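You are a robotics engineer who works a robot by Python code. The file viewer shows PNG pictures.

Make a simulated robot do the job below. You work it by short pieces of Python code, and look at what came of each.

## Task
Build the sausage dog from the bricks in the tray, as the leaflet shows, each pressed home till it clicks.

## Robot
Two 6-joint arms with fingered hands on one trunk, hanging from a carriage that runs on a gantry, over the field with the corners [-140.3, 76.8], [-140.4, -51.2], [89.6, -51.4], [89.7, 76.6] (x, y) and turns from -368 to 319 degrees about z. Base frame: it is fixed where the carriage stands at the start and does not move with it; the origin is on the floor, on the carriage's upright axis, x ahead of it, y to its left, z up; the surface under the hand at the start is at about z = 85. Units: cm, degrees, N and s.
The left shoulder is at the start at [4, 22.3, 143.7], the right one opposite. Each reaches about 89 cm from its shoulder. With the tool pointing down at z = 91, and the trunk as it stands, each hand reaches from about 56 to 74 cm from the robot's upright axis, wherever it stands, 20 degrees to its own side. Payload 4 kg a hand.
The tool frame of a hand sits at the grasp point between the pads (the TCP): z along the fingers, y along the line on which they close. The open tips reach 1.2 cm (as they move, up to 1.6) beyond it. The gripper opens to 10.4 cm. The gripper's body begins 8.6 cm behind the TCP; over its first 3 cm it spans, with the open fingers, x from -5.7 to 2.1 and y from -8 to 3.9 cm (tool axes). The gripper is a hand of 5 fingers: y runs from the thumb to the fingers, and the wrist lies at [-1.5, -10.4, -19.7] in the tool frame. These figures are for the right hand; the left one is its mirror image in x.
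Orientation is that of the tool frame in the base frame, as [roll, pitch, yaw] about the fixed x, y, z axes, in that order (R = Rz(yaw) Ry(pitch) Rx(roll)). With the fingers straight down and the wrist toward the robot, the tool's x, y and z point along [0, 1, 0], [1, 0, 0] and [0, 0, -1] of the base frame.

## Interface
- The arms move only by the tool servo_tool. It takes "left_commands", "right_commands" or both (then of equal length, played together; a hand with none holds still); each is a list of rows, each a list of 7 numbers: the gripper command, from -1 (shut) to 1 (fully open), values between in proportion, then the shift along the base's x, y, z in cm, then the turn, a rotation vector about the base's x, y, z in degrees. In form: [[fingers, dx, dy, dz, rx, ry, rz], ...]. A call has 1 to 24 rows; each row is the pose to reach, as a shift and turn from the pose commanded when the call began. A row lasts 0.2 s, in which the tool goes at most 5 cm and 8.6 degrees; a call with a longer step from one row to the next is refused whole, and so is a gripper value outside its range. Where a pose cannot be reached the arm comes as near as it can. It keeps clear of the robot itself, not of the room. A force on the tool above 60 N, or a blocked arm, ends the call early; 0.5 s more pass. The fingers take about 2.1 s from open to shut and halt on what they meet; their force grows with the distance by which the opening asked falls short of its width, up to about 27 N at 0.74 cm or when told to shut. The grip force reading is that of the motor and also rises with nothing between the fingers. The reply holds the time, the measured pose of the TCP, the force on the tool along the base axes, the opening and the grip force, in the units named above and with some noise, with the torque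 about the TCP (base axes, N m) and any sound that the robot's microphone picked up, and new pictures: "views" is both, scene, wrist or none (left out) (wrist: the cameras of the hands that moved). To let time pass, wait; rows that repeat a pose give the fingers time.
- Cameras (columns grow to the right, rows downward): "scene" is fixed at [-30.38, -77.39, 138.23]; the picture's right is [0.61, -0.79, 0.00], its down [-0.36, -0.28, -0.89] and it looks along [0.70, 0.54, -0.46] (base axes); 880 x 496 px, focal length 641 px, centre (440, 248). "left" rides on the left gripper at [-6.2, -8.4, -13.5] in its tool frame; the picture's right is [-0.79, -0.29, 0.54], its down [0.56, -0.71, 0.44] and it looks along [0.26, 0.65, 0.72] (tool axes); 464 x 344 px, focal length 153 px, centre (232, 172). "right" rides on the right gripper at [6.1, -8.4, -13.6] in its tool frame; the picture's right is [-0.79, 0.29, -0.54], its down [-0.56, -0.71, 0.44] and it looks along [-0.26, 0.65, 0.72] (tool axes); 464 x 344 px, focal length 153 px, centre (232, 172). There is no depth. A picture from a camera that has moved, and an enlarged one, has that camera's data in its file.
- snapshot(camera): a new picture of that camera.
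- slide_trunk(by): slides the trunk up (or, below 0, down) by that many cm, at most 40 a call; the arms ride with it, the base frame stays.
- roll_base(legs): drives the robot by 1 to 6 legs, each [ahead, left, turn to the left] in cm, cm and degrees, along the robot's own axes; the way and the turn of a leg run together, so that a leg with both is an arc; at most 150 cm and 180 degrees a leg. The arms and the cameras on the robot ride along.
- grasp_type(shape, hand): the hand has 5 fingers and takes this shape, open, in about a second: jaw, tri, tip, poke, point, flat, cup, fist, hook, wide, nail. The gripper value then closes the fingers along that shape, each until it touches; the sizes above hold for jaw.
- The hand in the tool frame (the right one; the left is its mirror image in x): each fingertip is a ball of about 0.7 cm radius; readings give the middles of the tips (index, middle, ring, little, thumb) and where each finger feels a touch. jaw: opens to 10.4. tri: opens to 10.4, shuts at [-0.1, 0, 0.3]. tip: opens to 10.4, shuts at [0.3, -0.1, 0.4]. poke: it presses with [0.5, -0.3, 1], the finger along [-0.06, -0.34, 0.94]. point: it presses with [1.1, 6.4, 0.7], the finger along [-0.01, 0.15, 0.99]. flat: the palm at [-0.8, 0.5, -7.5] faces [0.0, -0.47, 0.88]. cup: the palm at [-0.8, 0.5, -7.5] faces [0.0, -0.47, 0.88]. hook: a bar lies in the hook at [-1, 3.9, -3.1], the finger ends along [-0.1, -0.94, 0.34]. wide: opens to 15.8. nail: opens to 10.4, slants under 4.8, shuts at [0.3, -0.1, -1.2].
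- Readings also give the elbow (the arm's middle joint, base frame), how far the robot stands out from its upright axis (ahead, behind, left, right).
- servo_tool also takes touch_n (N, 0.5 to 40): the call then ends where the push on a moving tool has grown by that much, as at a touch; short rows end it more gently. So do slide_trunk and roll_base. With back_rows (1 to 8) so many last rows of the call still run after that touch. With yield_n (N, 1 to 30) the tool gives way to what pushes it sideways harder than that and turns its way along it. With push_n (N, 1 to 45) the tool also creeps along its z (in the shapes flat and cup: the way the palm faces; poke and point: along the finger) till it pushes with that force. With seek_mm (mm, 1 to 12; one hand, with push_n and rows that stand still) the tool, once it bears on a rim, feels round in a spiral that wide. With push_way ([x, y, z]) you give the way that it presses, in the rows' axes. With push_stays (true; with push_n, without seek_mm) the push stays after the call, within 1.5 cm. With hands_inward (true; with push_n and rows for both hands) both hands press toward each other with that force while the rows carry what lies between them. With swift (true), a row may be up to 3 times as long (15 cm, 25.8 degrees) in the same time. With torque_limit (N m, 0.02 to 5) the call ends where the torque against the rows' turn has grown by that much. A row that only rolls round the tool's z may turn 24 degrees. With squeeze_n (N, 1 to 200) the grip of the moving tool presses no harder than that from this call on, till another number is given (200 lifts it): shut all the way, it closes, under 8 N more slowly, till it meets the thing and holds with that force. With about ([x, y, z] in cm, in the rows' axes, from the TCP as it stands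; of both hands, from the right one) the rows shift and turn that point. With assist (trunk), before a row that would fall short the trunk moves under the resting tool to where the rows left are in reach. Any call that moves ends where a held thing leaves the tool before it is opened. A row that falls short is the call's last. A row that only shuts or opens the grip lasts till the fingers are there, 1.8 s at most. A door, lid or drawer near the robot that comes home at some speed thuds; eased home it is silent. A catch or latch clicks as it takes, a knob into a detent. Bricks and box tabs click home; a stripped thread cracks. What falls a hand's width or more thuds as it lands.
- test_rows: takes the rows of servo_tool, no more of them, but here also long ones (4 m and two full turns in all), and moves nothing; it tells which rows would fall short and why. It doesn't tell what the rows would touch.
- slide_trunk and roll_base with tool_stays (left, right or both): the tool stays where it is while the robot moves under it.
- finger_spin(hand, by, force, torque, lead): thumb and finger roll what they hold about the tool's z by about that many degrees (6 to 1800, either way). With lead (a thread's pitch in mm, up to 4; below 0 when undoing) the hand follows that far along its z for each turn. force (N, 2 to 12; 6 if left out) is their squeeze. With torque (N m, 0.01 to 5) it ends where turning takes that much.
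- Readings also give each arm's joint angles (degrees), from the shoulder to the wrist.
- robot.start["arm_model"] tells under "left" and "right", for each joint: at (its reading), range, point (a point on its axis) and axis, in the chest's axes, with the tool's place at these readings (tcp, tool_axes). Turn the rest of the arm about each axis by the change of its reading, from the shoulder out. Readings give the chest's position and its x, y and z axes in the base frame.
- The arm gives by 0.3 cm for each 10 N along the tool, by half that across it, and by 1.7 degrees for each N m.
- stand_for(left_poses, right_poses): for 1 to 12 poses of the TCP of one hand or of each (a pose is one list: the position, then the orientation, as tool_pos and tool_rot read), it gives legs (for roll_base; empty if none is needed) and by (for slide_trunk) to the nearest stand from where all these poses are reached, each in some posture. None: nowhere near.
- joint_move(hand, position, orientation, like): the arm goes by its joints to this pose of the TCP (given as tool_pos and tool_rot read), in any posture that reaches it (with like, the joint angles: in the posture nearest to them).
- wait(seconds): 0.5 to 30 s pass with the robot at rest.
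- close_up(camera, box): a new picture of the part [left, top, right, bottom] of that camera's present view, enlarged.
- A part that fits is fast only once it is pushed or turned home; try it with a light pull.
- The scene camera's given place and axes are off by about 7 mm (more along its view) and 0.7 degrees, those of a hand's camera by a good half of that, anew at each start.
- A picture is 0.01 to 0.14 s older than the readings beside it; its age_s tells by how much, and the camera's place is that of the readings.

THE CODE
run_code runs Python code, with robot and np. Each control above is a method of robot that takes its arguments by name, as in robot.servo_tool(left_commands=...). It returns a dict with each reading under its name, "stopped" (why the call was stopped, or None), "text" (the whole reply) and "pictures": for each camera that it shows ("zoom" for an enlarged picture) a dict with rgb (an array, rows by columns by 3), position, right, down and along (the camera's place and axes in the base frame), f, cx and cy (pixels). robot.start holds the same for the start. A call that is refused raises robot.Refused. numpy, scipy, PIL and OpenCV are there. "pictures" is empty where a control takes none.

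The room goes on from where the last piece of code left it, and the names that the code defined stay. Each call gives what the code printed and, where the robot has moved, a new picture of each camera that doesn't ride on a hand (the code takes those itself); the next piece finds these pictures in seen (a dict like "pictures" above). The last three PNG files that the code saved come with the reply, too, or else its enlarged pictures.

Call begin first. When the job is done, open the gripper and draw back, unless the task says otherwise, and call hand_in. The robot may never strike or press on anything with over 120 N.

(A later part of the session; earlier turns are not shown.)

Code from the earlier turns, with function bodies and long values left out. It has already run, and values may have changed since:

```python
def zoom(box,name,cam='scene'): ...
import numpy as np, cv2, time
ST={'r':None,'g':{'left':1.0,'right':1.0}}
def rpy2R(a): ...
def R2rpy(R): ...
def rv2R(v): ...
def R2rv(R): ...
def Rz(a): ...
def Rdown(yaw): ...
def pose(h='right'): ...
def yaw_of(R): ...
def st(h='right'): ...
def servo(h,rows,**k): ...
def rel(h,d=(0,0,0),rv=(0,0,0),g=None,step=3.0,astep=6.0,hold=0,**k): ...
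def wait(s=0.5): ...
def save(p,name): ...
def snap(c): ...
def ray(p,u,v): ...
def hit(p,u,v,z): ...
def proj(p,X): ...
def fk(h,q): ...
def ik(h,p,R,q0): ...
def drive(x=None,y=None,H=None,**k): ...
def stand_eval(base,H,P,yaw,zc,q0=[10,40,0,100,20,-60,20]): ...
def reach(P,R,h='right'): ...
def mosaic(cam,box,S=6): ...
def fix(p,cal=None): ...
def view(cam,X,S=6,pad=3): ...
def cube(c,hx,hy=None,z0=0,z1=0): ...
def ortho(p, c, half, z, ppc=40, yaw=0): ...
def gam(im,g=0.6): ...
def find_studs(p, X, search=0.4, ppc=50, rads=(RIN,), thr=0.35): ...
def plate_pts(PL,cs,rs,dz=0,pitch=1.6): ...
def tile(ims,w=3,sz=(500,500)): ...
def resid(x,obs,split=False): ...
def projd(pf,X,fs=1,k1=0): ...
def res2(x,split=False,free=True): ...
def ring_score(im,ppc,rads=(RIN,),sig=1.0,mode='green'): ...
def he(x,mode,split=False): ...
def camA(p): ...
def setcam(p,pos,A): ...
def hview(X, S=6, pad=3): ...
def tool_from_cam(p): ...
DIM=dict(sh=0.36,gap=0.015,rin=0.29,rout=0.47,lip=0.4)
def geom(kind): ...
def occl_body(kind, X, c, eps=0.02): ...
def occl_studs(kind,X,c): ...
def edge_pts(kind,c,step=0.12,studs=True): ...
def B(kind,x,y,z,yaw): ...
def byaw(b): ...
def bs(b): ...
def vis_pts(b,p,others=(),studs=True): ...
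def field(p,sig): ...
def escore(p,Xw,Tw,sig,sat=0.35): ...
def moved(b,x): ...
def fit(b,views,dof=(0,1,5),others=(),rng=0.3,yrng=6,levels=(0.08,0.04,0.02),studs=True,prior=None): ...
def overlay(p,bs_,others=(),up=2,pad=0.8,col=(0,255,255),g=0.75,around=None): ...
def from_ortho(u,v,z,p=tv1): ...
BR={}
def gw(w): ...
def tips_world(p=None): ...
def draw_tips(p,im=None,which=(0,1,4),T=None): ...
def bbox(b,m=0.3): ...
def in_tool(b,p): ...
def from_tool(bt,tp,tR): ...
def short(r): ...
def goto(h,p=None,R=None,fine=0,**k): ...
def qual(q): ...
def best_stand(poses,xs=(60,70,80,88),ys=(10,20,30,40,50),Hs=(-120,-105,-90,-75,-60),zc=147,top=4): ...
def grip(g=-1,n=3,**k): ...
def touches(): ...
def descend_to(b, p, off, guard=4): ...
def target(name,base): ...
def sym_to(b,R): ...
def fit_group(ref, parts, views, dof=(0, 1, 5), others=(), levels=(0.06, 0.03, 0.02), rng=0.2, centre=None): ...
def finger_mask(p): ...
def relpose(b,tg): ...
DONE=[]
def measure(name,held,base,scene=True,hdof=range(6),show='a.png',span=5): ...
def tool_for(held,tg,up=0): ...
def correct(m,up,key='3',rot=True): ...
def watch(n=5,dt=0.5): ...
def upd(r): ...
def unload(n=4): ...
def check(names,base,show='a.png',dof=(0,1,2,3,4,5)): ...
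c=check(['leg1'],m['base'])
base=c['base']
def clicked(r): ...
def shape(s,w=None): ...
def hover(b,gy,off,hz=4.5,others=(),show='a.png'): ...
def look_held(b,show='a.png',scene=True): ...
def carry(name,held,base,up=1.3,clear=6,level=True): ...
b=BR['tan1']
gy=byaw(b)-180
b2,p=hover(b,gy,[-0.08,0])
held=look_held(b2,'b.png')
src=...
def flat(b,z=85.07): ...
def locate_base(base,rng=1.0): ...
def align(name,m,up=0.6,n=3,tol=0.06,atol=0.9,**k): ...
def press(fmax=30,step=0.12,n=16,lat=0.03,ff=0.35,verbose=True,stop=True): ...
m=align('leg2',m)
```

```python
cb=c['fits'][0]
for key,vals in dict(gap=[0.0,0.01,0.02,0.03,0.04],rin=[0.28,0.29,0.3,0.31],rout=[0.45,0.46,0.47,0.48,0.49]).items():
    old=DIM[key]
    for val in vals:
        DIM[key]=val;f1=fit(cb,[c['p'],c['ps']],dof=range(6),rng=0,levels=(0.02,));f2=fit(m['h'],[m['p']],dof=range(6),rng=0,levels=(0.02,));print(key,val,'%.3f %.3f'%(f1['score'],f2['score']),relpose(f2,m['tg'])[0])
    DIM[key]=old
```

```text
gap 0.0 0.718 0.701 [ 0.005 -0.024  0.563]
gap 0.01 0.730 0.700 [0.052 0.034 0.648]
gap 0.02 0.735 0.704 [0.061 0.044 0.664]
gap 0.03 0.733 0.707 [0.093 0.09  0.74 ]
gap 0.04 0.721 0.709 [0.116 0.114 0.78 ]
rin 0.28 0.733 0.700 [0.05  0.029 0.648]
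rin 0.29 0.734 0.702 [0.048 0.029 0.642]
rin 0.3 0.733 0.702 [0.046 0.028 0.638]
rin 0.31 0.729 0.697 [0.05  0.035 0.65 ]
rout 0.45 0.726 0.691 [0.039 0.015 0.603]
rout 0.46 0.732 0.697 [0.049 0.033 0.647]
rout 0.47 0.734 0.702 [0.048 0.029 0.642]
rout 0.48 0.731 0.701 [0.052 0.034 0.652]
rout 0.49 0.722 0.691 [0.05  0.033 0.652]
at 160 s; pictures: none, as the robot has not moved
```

```python
s_=open('lib2.py').read()
i=s_.index('def measure(');j=s_.index('def tool_for(')
f_=s_[i:j].replace("h3=fit(h2,[p,ps],dof=range(6),rng=0,levels=(0.04,0.02))","h3=fit(ray_search(h2,p,ps),[p,ps],dof=range(6),rng=0,levels=(0.03,0.02))").replace("ps['mask']=finger_mask(ps)","ps['mask']=finger_mask(ps,0.8)")
i=s_.index('def finger_mask(');j=s_.index('def relpose(')
g_=s_[i:j].replace("def finger_mask(p)","def finger_mask(p,k=1.0)").replace("int(rad*p['f']/dz)","int(k*rad*p['f']/dz)")
src="\nDIM['gap']=0.03\n"+g_+r'''
def ray_search(h,p,ps,rng=0.3):
    d=h['t']-p['position'];d/=np.linalg.norm(d);X,T,_=vis_pts(h,ps);X=X@h['R'].T+h['t'];T=T@h['R'].T
    if len(X)<10:return h
    s=max(0.8,0.025*ps['f']/((h['t']-ps['position'])@ps['along']));ts=np.arange(-rng,rng+.001,0.02)
    sc=[escore(ps,X+t*d,T,s).mean()*(1-0.3*(t/rng)**2) for t in ts];return dict(h,t=h['t']+ts[int(np.argmax(sc))]*d)
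'''+f_+r'''
def nudge(m,up,gain=0.7):
    d=m['d3']*[gain,gain,1];return correct(dict(m,d3=d),up,rot=np.abs(m['rv3']).max()>0.8)
'''
open('lib2.py','a').write(src);exec(src)
m=measure('leg2',m['held'],m['base'],show=None)
nudge(m,0.5);wait();m=measure('leg2',m['held'],m['base'])
```

```text
hand cam: base base t=[ 38.344 -22.501  85.172] yaw=-53.26 up=[-0.003 -0.     1.   ] 0.72 
   held in tool b22 t=[ 0.001 -0.089  1.764] yaw=1.40 up=[-0.01   0.014 -1.   ] 0.70 
   OFFSET [0.088 0.073 0.72 ] ROT [0.342 0.237 0.004]
   both cams OFFSET [0.12  0.131 0.806] ROT [ 0.553  0.26  -0.115] 0.64
hand cam: base base t=[ 38.295 -22.599  85.137] yaw=-53.18 up=[-0.003 -0.001  1.   ] 0.73 
   held in tool b22 t=[ 0.005 -0.097  1.752] yaw=1.32 up=[-0.011  0.014 -1.   ] 0.69 
   OFFSET [-0.019 -0.038  0.331] ROT [0.375 0.166 0.011]
   both cams OFFSET [0.002 0.005 0.399] ROT [ 0.442  0.255 -0.086] 0.63
at 161 s; pictures: scene, a.png
```

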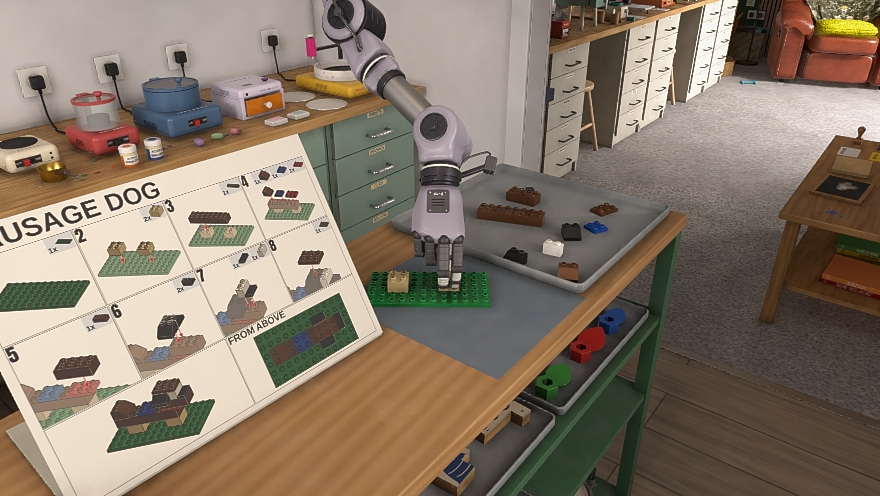

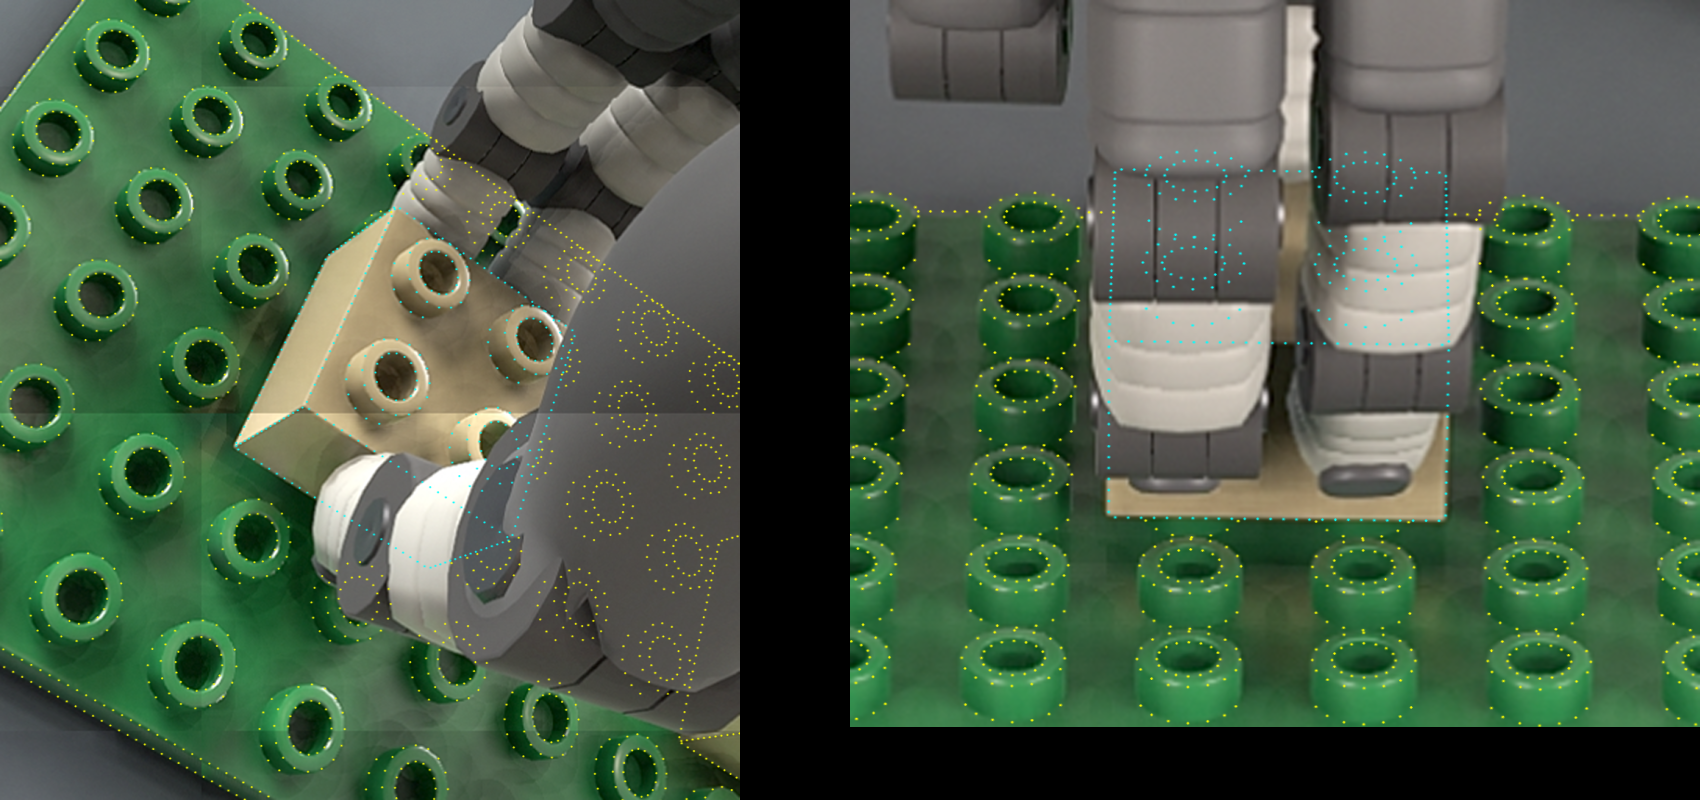

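```python
got=press(22,step=0.12,n=16);print(got,touches())
m=measure('leg2',m['held'],m['base'])
```

```text
[39.99, -25.3, 87.79] [-0.2   0.58  1.47] 2.57
   [40.01, -25.3, 87.78] [-0.82 -0.5   1.88] 2.57
   [40.12, -25.29, 87.82] [-0.09 -0.17  4.73] 2.58
   [40.13, -25.32, 87.78] [0.28 1.59 7.29] 2.56
   [40.06, -25.16, 87.63] [0.27 1.16 9.21] 2.57
   [40.07, -25.16, 87.54] [0.2  0.99 9.38] 2.57
   [40.08, -25.13, 87.51] [-0.79 -1.36  8.68] 2.57
  >> heard: click
   [40.05, -25.26, 87.33] [ 0.87 -0.45  8.16] 2.57
True ['right_touch: [[0.77, 1.53, 0.32], [-1.03, 1.36, 0.24], -, -, [-0.01, -1.7, 0.28]]']
hand cam: base base t=[ 38.301 -22.551  85.106] yaw=-53.16 up=[-0.002 -0.001  1.   ] 0.72 
   held in tool b22 t=[ 0.013 -0.137  1.651] yaw=1.36 up=[-0.013  0.012 -1.   ] 0.71 
   OFFSET [-0.015 -0.029 -0.008] ROT [ 0.094 -0.116  0.054]
   both cams OFFSET [0.006 0.013 0.057] ROT [ 0.246 -0.01  -0.009] 0.64
at 169 s; pictures: scene, a.png
```

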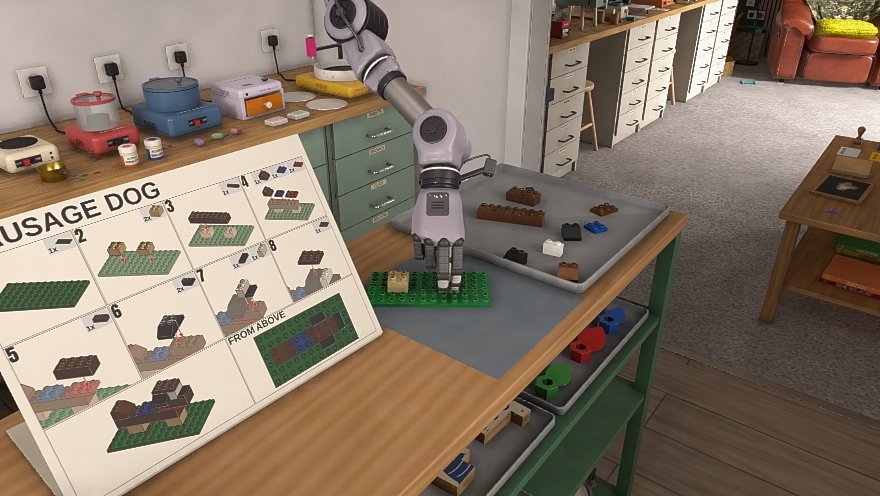

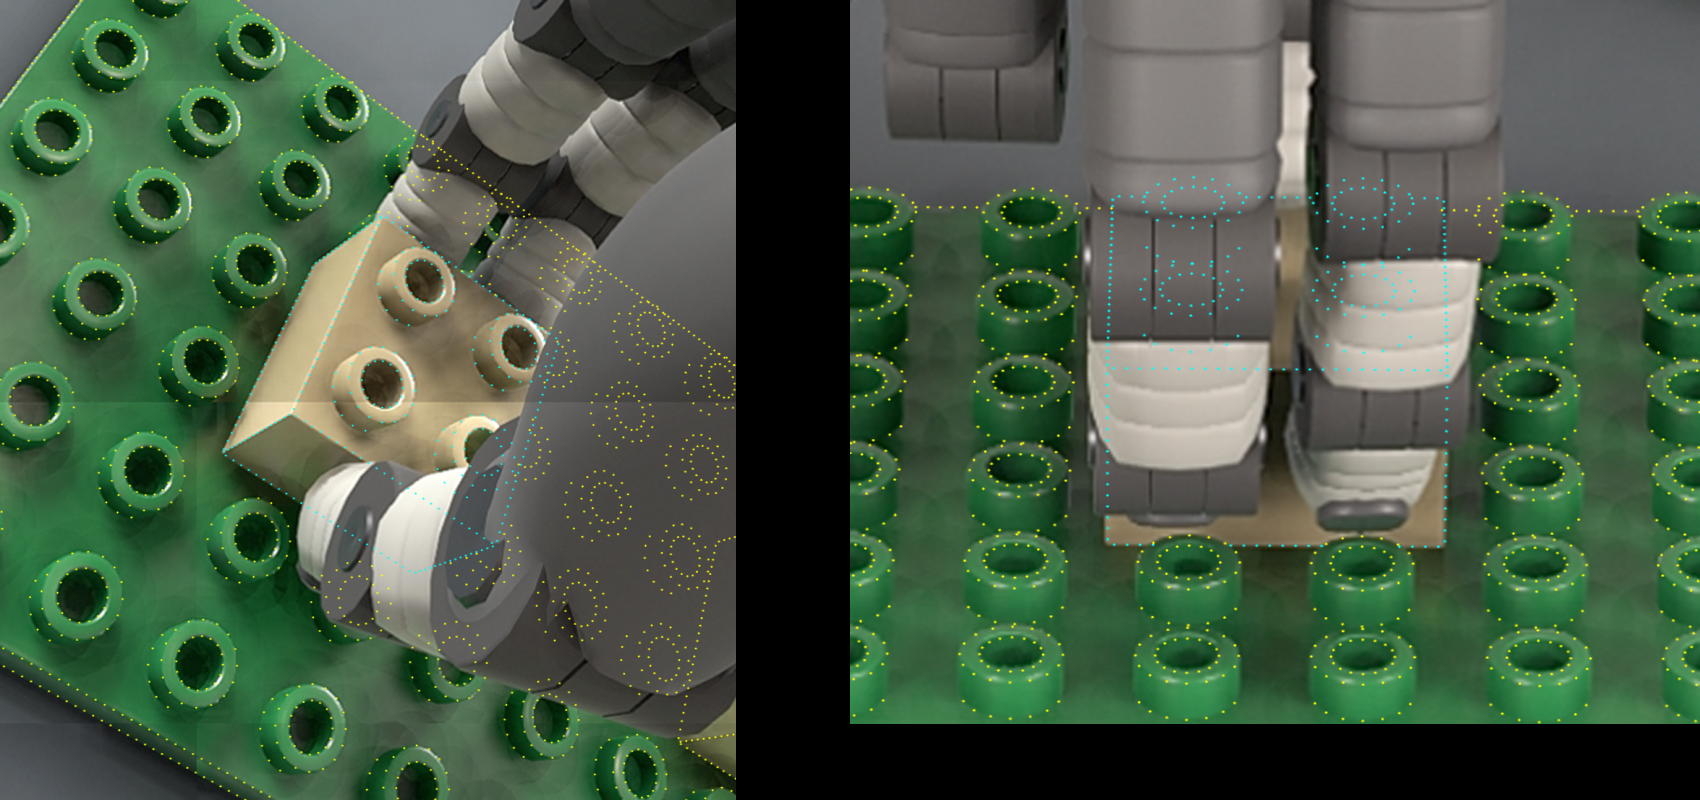

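```python
src=r'''
def release(w=4.4,up=5):
    unload();grip(gw(w));rel('right',[0,0,1.5],step=0.5,touch_n=4);rel('right',[0,0,up-1.5],step=1.5);wait()
'''
open('lib2.py','a').write(src);exec(src)
press(13,n=3);release(up=7)
c=check(['leg1','leg2'],flat(m['base']));DONE.append('leg2');base=flat(c['base'])
b=BR['body'];gy=byaw(b)-90
for P,yw in [(b['t']+[0,0,1.75],gy),(b['t']+[0,0,10],gy)]:print(reach(P,Rdown(yw)))
for x in best_stand([(b['t']+[0,0,1.75],gy),(b['t']+[0,0,10],gy)],xs=(88,),ys=(20,30,40),Hs=(-80,-70,-60,-50,-40)):print(x)
```

```text
[40.06, -25.27, 87.29] [-0.18 -0.16 10.26] 2.57
   [40.12, -25.26, 87.38] [ 0.41  2.25 13.54] 2.58
base base t=[ 38.598 -22.169  85.131] yaw=-53.57 up=[-0.003  0.     1.   ] 0.72
leg1 OFFSET [-0.009 -0.01   0.024] ROT [-0.647  1.     0.192] 0.72
leg2 OFFSET [-0.008 -0.014  0.003] ROT [-0.535  0.429  0.225] 0.74
(array([ 17.,   3.,   0.,  57., -35., -77., 100.]), 0.0, 26, array([ 72.,  16., 115.]), array([ 77., -14., 107.]))
(array([ 15.,   4.,   0.,  75., -33., -91.,  91.]), 0.0, 24, array([ 71.,  16., 114.]), array([ 77., -14., 115.]))
(np.float64(13.0), 88, 40, -40, [array([-17.,  31.,   0.,  84.,  -1., -87., 124.]), array([-25.,  43.,   0., 103.,  12., -99., 131.])])
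(np.float64(11.0), 88, 40, -50, [array([ -3.,  20.,   0.,  76., -14., -86., 112.]), array([  -6.,   26.,    0.,   94.,   -9., -101.,  110.])])
(np.float64(10.0), 88, 40, -60, [array([  9.,  10.,   0.,  66., -26., -82., 104.]), array([  7.,  13.,   0.,  84., -24., -96.,  97.])])
(np.float64(8.0), 88, 30, -50, [array([-17.,  15.,   0.,  93., -20., -90., 116.]), array([ -20.,   20.,    0.,  109.,  -15., -104.,  113.])])
at 178 s; pictures: scene, a.png
```

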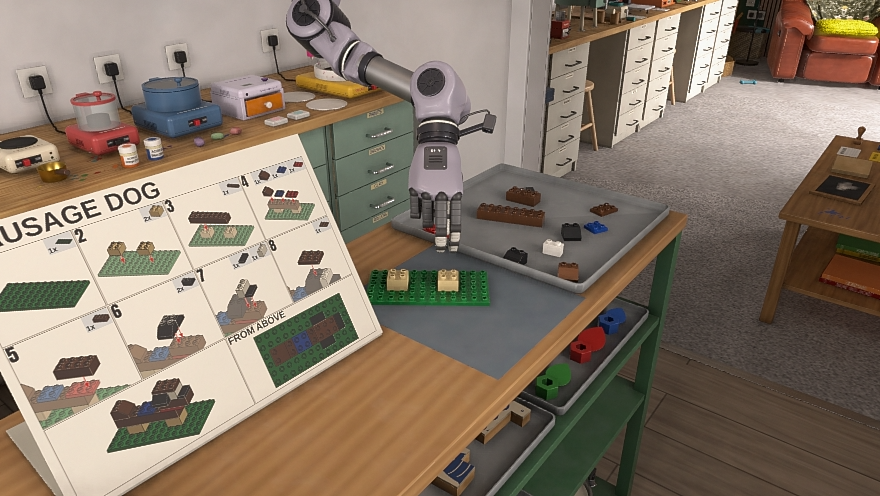

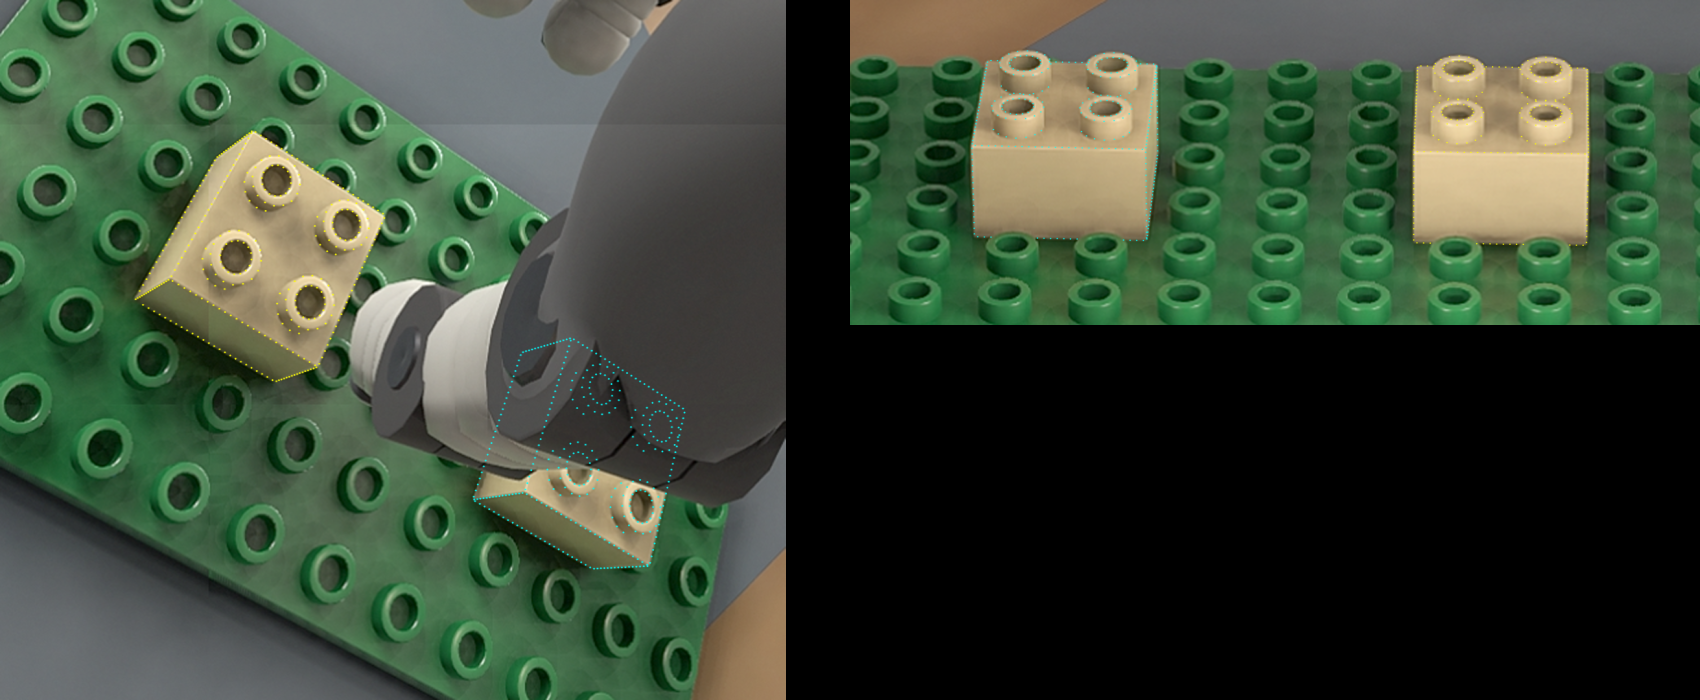

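```python
r=goto('right',[50,-22,97]);
off=[-0.88,-0.05,1.5]
b2,p=hover(b,gy,off);st()
```

```text
b28 t=[ 67.918 -19.286  85.577] yaw=-70.53 up=[0. 0. 1.] 0.64 | in tool b28 t=[-0.904  0.071  4.439] yaw=0.20 up=[-0.004 -0.001 -1.   ]
right p [ 68.22 -20.09  89.98] yaw -160.4 z [ 0.     0.004 -1.   ] F [-0.13, 0.18, 0.16] w 4.47 gf 0.1 q [17.3, 3.7, 0.0, 61.4, -33.9, -81.5, 97.0] base [88.2, 40.23, -68.3] chest 146.84
at 183 s; pictures: scene, a.png
```

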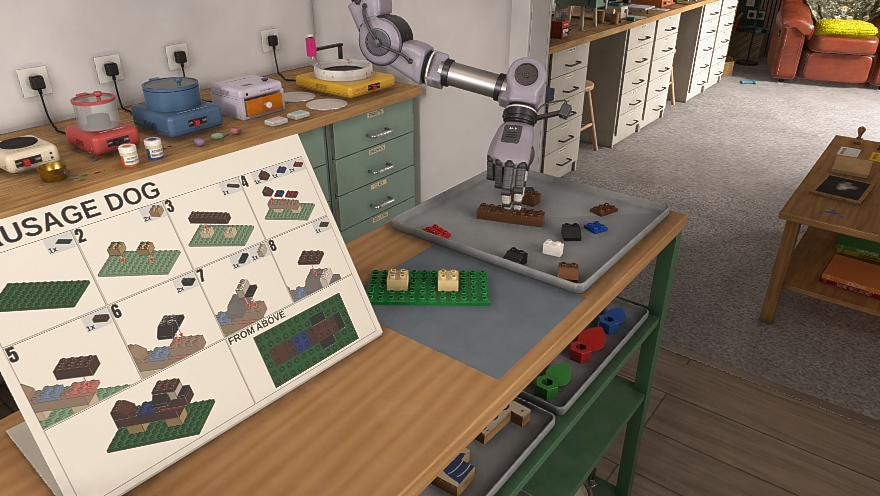

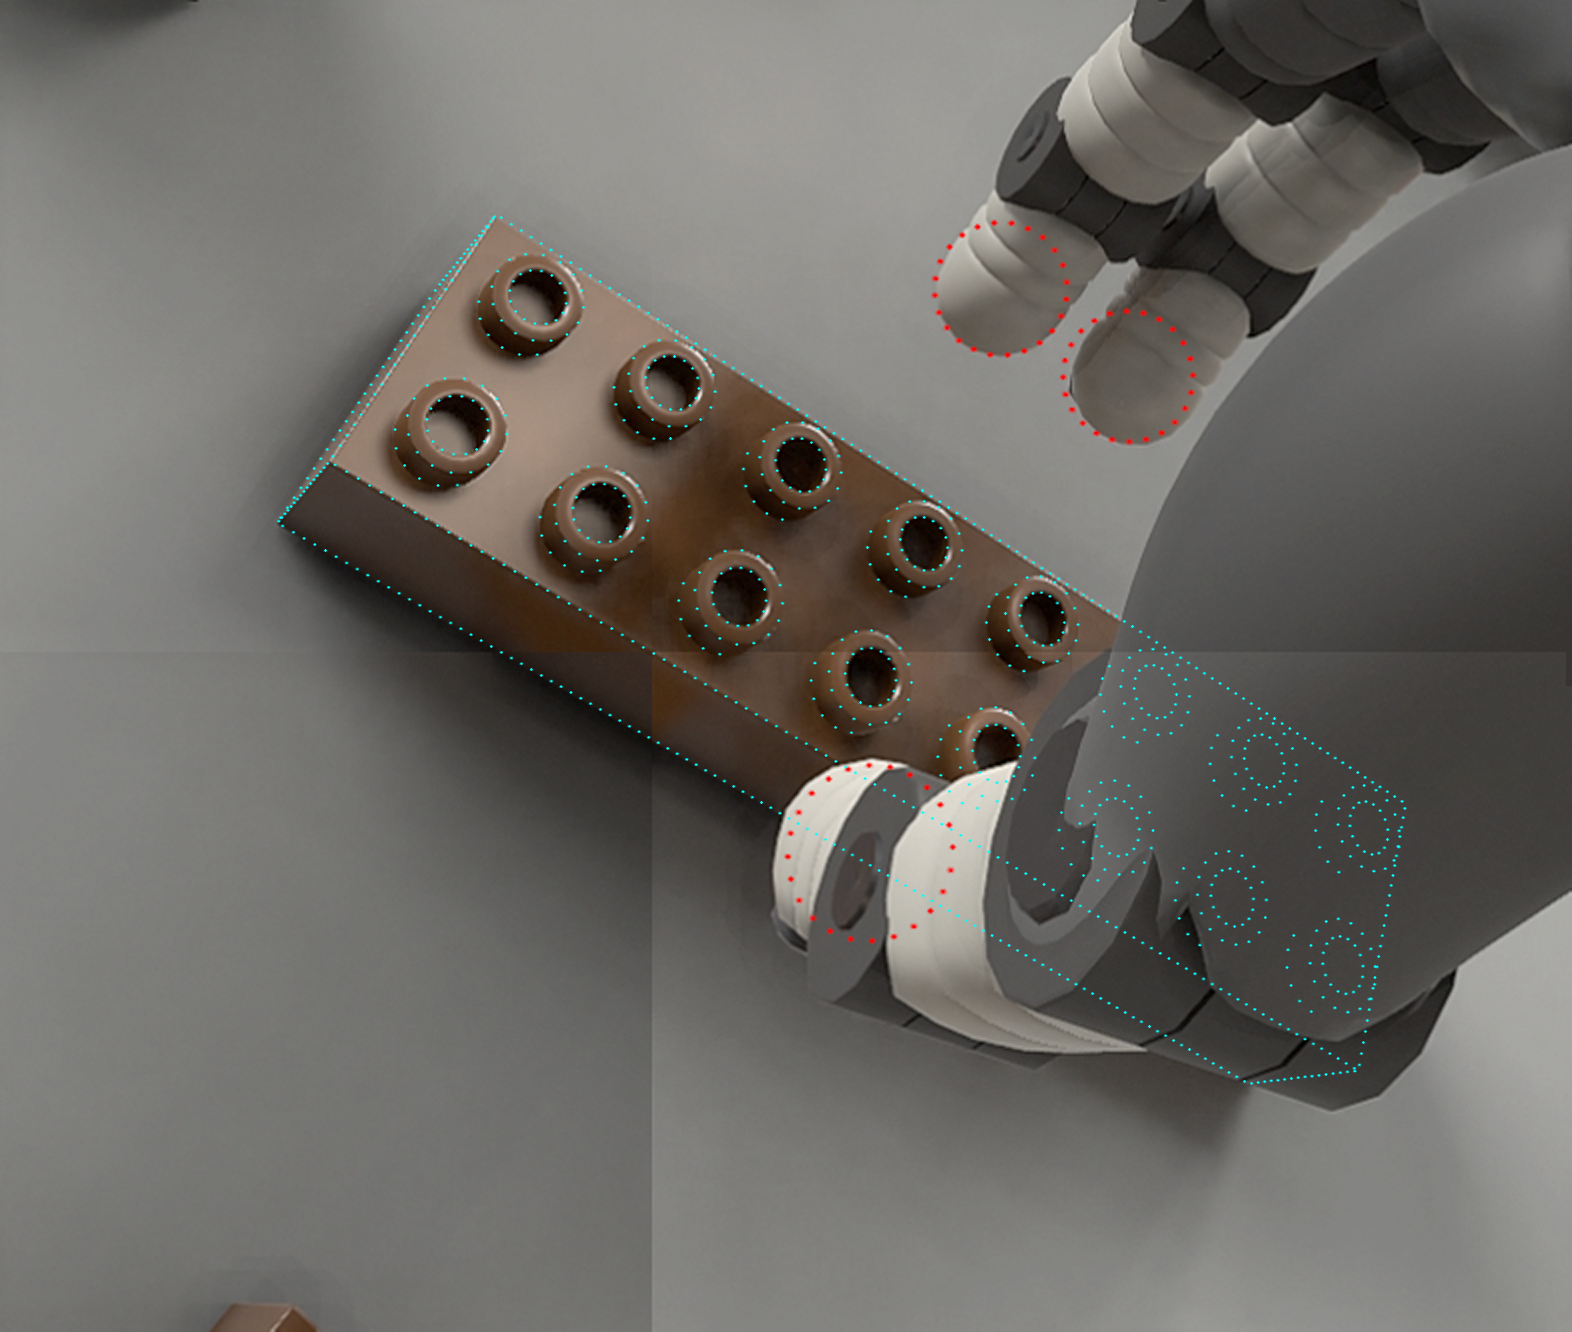

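```python
r=descend_to(b2,p,off);r=grip(-1,squeeze_n=22);st()
rel('right',[0,0,1.5],step=0.7);wait()
held=look_held(dict(b2,t=b2['t']+[0,0,1.5]),'b.png')
base=locate_base(base,0.5)
carry('body',held,base)
m=measure('body',held,base,span=3.5)
```

```text
right p [ 68.14 -20.27  86.98] yaw -160.4 z [ 0.     0.004 -1.   ] F [0.06, -0.06, 0.19] w 2.37 gf 22.2 q [19.1, 3.7, 0.0, 52.9, -34.8, -75.8, 100.8] base [88.2, 40.23, -68.3] chest 146.84
held b28 t=[-1.042 -0.181  1.369] yaw=0.90 up=[-0.006  0.008 -1.   ] 0.67 world b28 t=[ 67.947 -19.139  87.123] yaw=-71.31 up=[-0.008 -0.001  1.   ]
2.37 [[0.67, 1.97, 0.4], [-1.01, 1.91, 0.42], [-2.72, -0.5, -6.44], [-4.28, -0.79, -7.04], [0.03, -2.13, 0.33]] ['right_touch: [[0.66, 1.49, 0.42], [-0.97, 1.32, 0.37], -, -, [-0.02, -1.7, 0.23]]']
scene base base t=[ 38.575 -22.173  85.07 ] yaw=-53.59 up=[0. 0. 1.] 0.70
to [ 38.127 -21.823  90.294] -142.69473106016596 (array([  6.,  37.,   0.,  56.,   1., -51.,  73.]), 0.0, 54, array([ 52.,  15., 120.]), array([ 46., -14., 110.]))
hand cam: base base t=[ 38.586 -22.104  85.1  ] yaw=-53.49 up=[-0.002  0.001  1.   ] 0.73 
   held in tool b28 t=[-1.038 -0.195  1.364] yaw=1.08 up=[-0.006  0.008 -1.   ] 0.70 
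   OFFSET [-0.015  0.071  1.108] ROT [-0.203  0.02  -0.092]
   both cams OFFSET [-0.008  0.07   1.147] ROT [-0.711  0.018 -0.025] 0.64
at 195 s; pictures: scene, b.png, a.png
```

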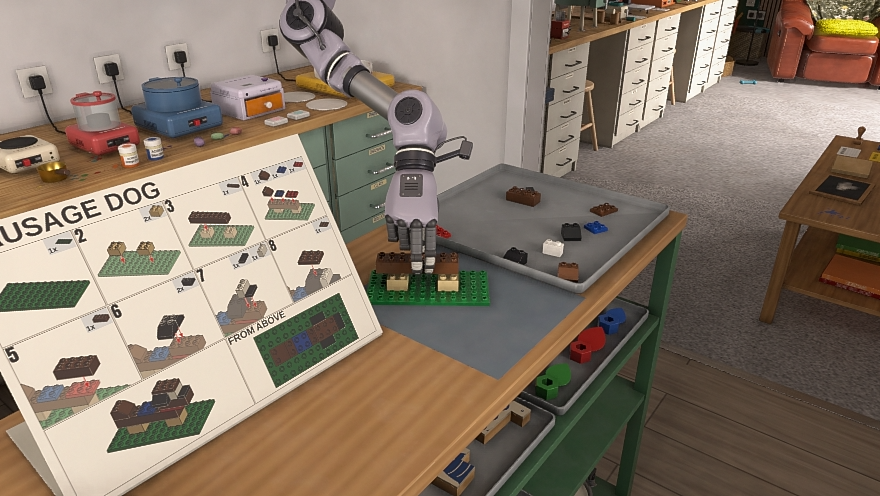

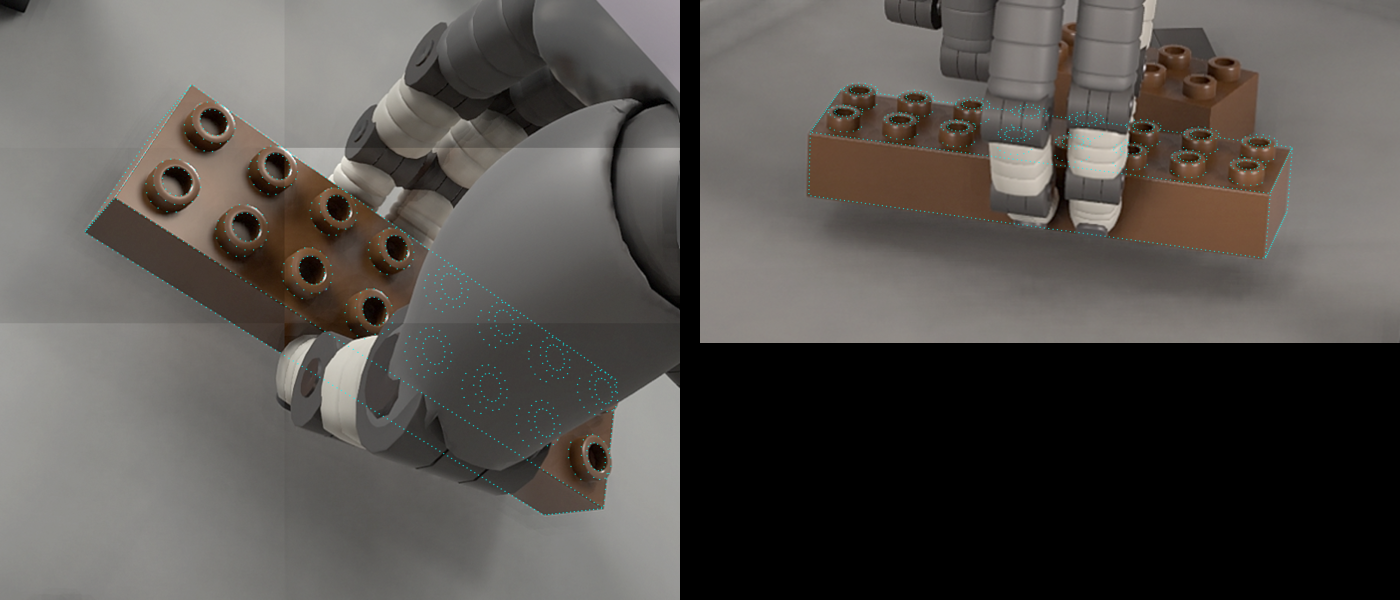

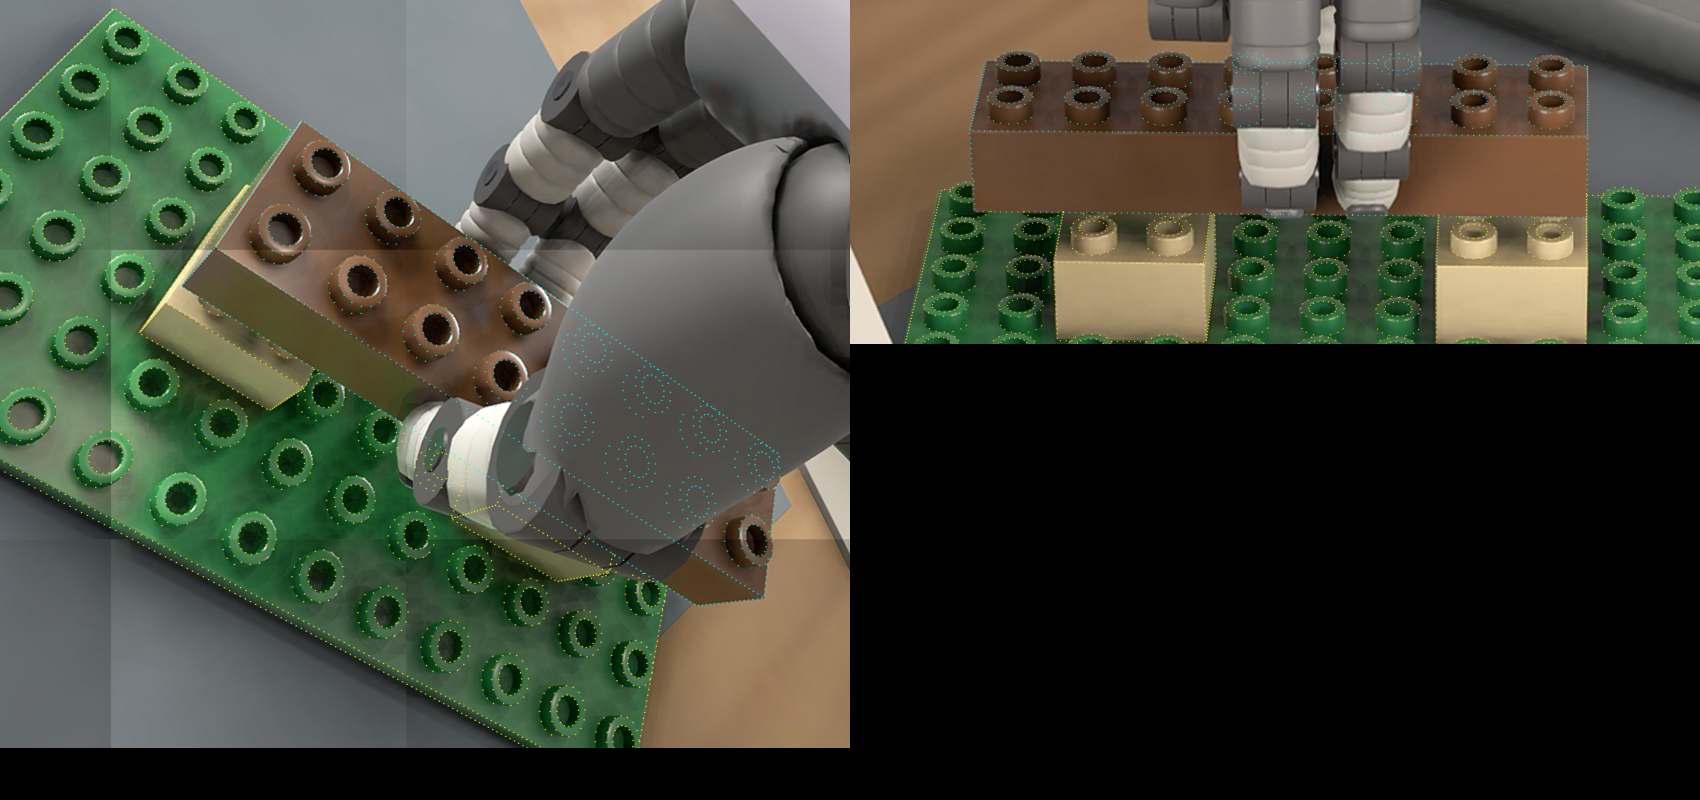

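```python
nudge(m,0.55);wait();m=measure('body',m['held'],m['base'],span=3.5,show=None)
if np.abs(m['d3'][:2]).max()>0.06 or abs(m['rv3'][2])>0.5:
    nudge(m,0.5);wait();m=measure('body',m['held'],m['base'],span=3.5,show=None)
if np.abs(m['d3'][:2]).max()<0.09 and abs(m['rv3'][2])<0.7:
    got=press(26,step=0.13,n=18);print(got,touches())
m=measure('body',m['held'],m['base'],span=3.5)
```

```text
hand cam: base base t=[ 38.579 -22.168  85.125] yaw=-53.53 up=[-0.007 -0.002  1.   ] 0.73 
   held in tool b28 t=[-1.034 -0.198  1.352] yaw=1.02 up=[-0.005  0.008 -1.   ] 0.70 
   OFFSET [-0.051  0.05   0.414] ROT [-0.459  0.163 -0.02 ]
   both cams OFFSET [-0.052  0.042  0.434] ROT [-0.937  0.22   0.015] 0.65
   [38.11, -21.91, 89.18] [0.8  0.38 1.35] 2.33
   [38.09, -21.94, 89.13] [1.3  1.34 4.27] 2.33
   [38.04, -21.89, 89.36] [-0.48 -0.3   5.09] 2.34
   [38.04, -21.91, 89.33] [-1.28  1.43  7.49] 2.34
   [38.03, -21.88, 89.34] [-1.67 -0.93  6.29] 2.34
   [38.01, -21.89, 89.31] [0.49 0.84 9.36] 2.34
   [38.17, -21.87, 89.23] [ 0.71 -0.06 10.81] 2.34
   [38.18, -21.89, 89.18] [ 0.32 -0.34 14.79] 2.37
   [37.94, -21.85, 89.1] [-1.04  1.48 15.22] 2.4
   [37.95, -21.84, 89.09] [-1.26  0.31 15.97] 2.4
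   [38.07, -22.0, 88.89] [-2.32 -0.7  17.28] 2.44
  >> heard: click
   [38.05, -21.79, 88.79] [-0.4   0.04 18.07] 2.45
True ['right_touch: [[0.7, 1.36, 0.4], [-0.99, 1.36, 0.31], -, -, [-0.08, -1.69, 0.18]]']
hand cam: base base t=[ 38.575 -22.099  85.134] yaw=-53.66 up=[-0.003  0.     1.   ] 0.73 
   held in tool b28 t=[-1.05  -0.214  1.204] yaw=1.07 up=[-0.005  0.016 -1.   ] 0.71 
   OFFSET [-0.004 -0.007 -0.027] ROT [ 0.154  0.102 -0.025]
   both cams OFFSET [ 0.008 -0.002  0.02 ] ROT [-0.359  0.106  0.023] 0.65
at 208 s; pictures: scene, a.png
```

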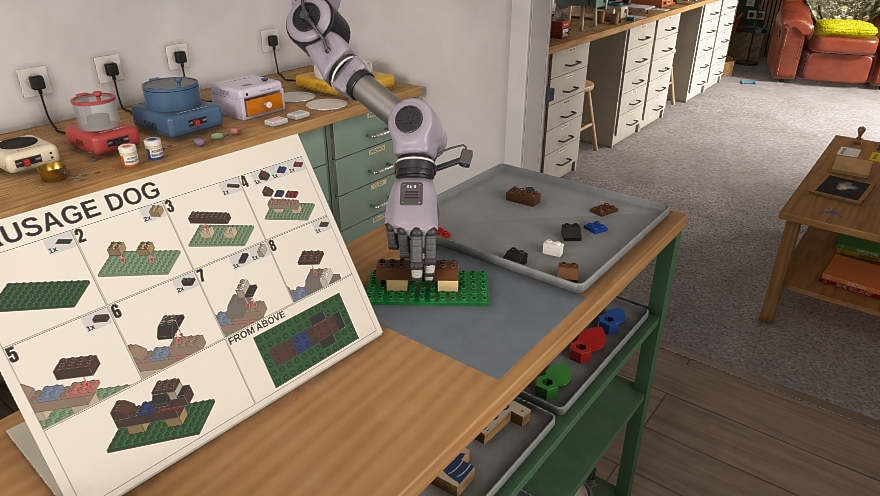

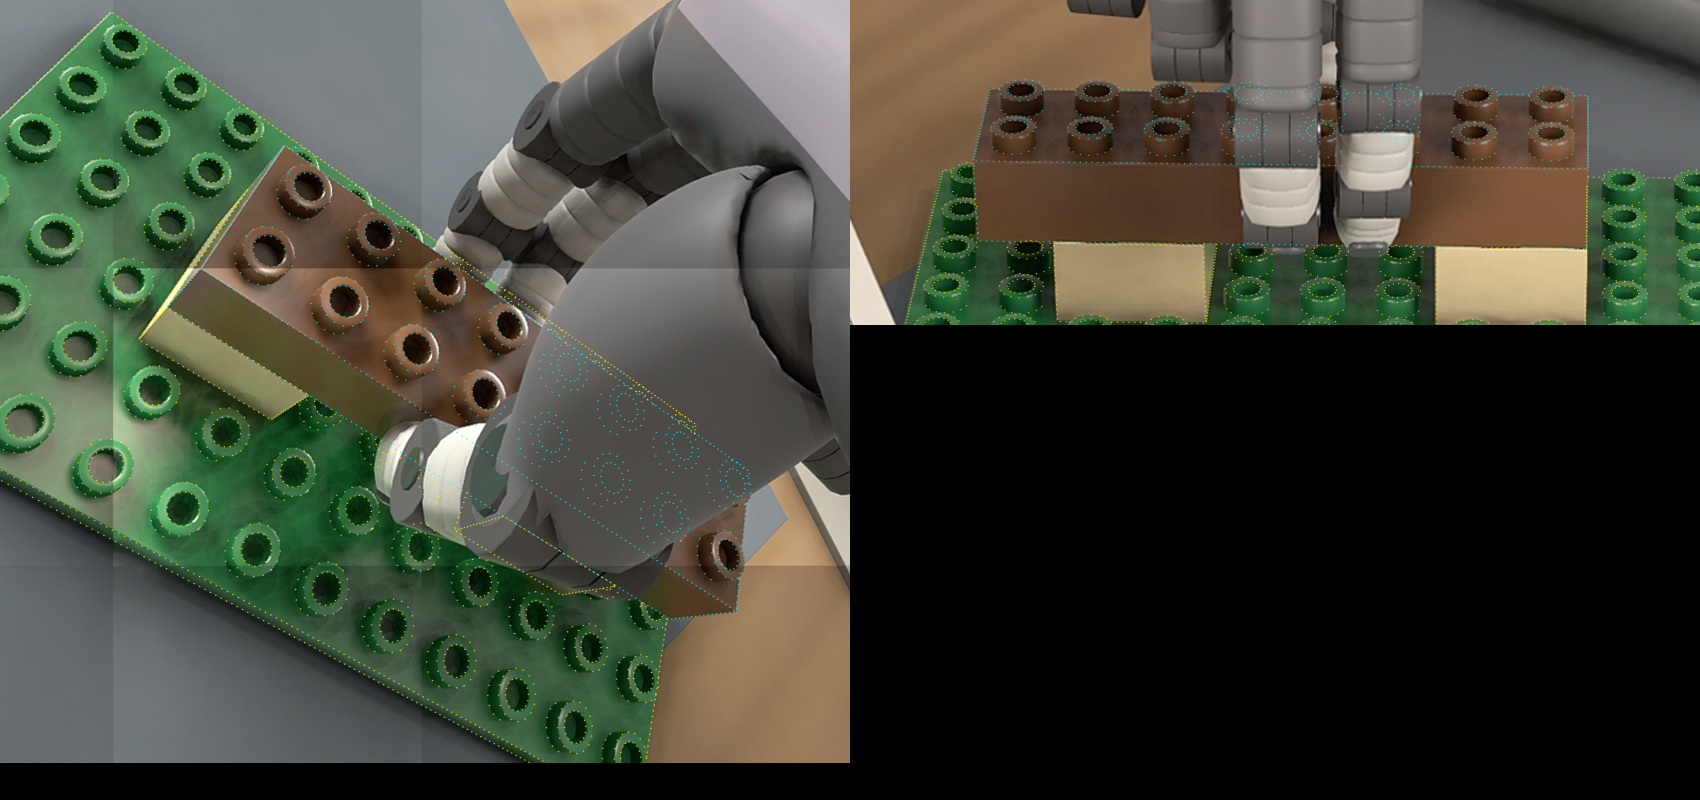

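```python
print(press(23,n=3,stop=False));release(up=7)
c=check(['body'],flat(m['base']));DONE.append('body');base=flat(c['base'])
PS=[([55,-38.2,87],-61),([55,-38.2,94],-61),([62,-20,87],5),([62,-20,94],5)]
for x in best_stand(PS,xs=(50,60,70,80),ys=(15,25,35),Hs=(-80,-65,-50)):print(x)
PS=[([62,-20,87],-175),([62,-20,95],-175),([35,-17,91],-143.6),([35,-17,99],-143.6)]
for x in best_stand(PS,xs=(88,),ys=(25,33,40),Hs=(-85,-77,-68,-60)):print(x)
```

```text
[38.05, -21.8, 88.78] [-0.04  0.18 18.96] 2.45
   [38.03, -21.81, 88.71] [ 1.3   1.61 22.93] 2.51
   [38.04, -21.81, 88.71] [ 0.94  0.45 22.72] 2.51
False
base base t=[ 38.774 -21.644  85.194] yaw=-53.89 up=[-0.001 -0.     1.   ] 0.72
body OFFSET [ 0.011 -0.008  0.008] ROT [-0.433  0.063 -0.011] 0.67
(np.float64(17.0), 80, 25, -65, [array([  3.,  30.,   0.,  72.,  42., -42., -20.]), array([ -2.,  36.,   0.,  87.,  41., -49.,  -8.]), array([-11.,  31.,   0.,  93.,  67., -70., -77.]), array([-16.,  40.,   0., 107.,  72., -70., -66.])])
(np.float64(15.0), 70, 25, -65, [array([  8.,  18.,   0.,  73.,  25., -45., -13.]), array([  5.,  21.,   0.,  88.,  25., -56.,  -6.]), array([ -5.,  15.,   0.,  94.,  50., -77., -73.]), array([ -7.,  19.,   0., 108.,  52., -83., -63.])])
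(np.float64(12.0), 80, 25, -80, [array([ 24.,  13.,   0.,  55.,  34., -48., -37.]), array([ 20.,  15.,   0.,  73.,  30., -59., -27.]), array([  7.,  12.,   0.,  82.,  49., -87., -88.]), array([  5.,  15.,   0.,  96.,  52., -95., -78.])])
(np.float64(8.0), 80, 35, -50, [array([  6.,  43.,   0.,  51.,  66., -33., -30.]), array([ -7.,  52.,   0.,  71.,  61., -35.,  -8.]), array([-16.,  48.,   0.,  80.,  91., -56., -83.]), array([-27.,  63.,   0.,  94., 101., -47., -74.])])
(np.float64(9.0), 88, 40, -68, [array([ 21.,   9.,   0.,  49., -28., -81., 110.]), array([ 18.,  11.,   0.,  69., -26., -96., 102.]), array([ -9.,  43.,   0.,  68.,   7., -52.,  81.]), array([-21.,  57.,   0.,  85.,  18., -60.,  90.])])
(np.float64(-1.0), 88, 33, -77, [array([ 15.,  -1.,   0.,  59., -38., -82., 106.]), array([ 13.,  -1.,   0.,  76., -37., -95.,  97.]), array([ -9.,  37.,   0.,  77.,   1., -56.,  76.]), array([-16.,  49.,   0.,  94.,  10., -67.,  82.])])
(np.float64(-4.0), 88, 25, -77, [array([  1.,  -3.,   0.,  77., -40., -85., 104.]), array([  0.,  -4.,   0.,  92., -41., -97.,  95.]), array([-27.,  42.,   0.,  90.,  -0., -55.,  90.]), array([-46.,  67.,   0., 106.,  10., -58., 112.])])
at 219 s; pictures: scene, a.png
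```

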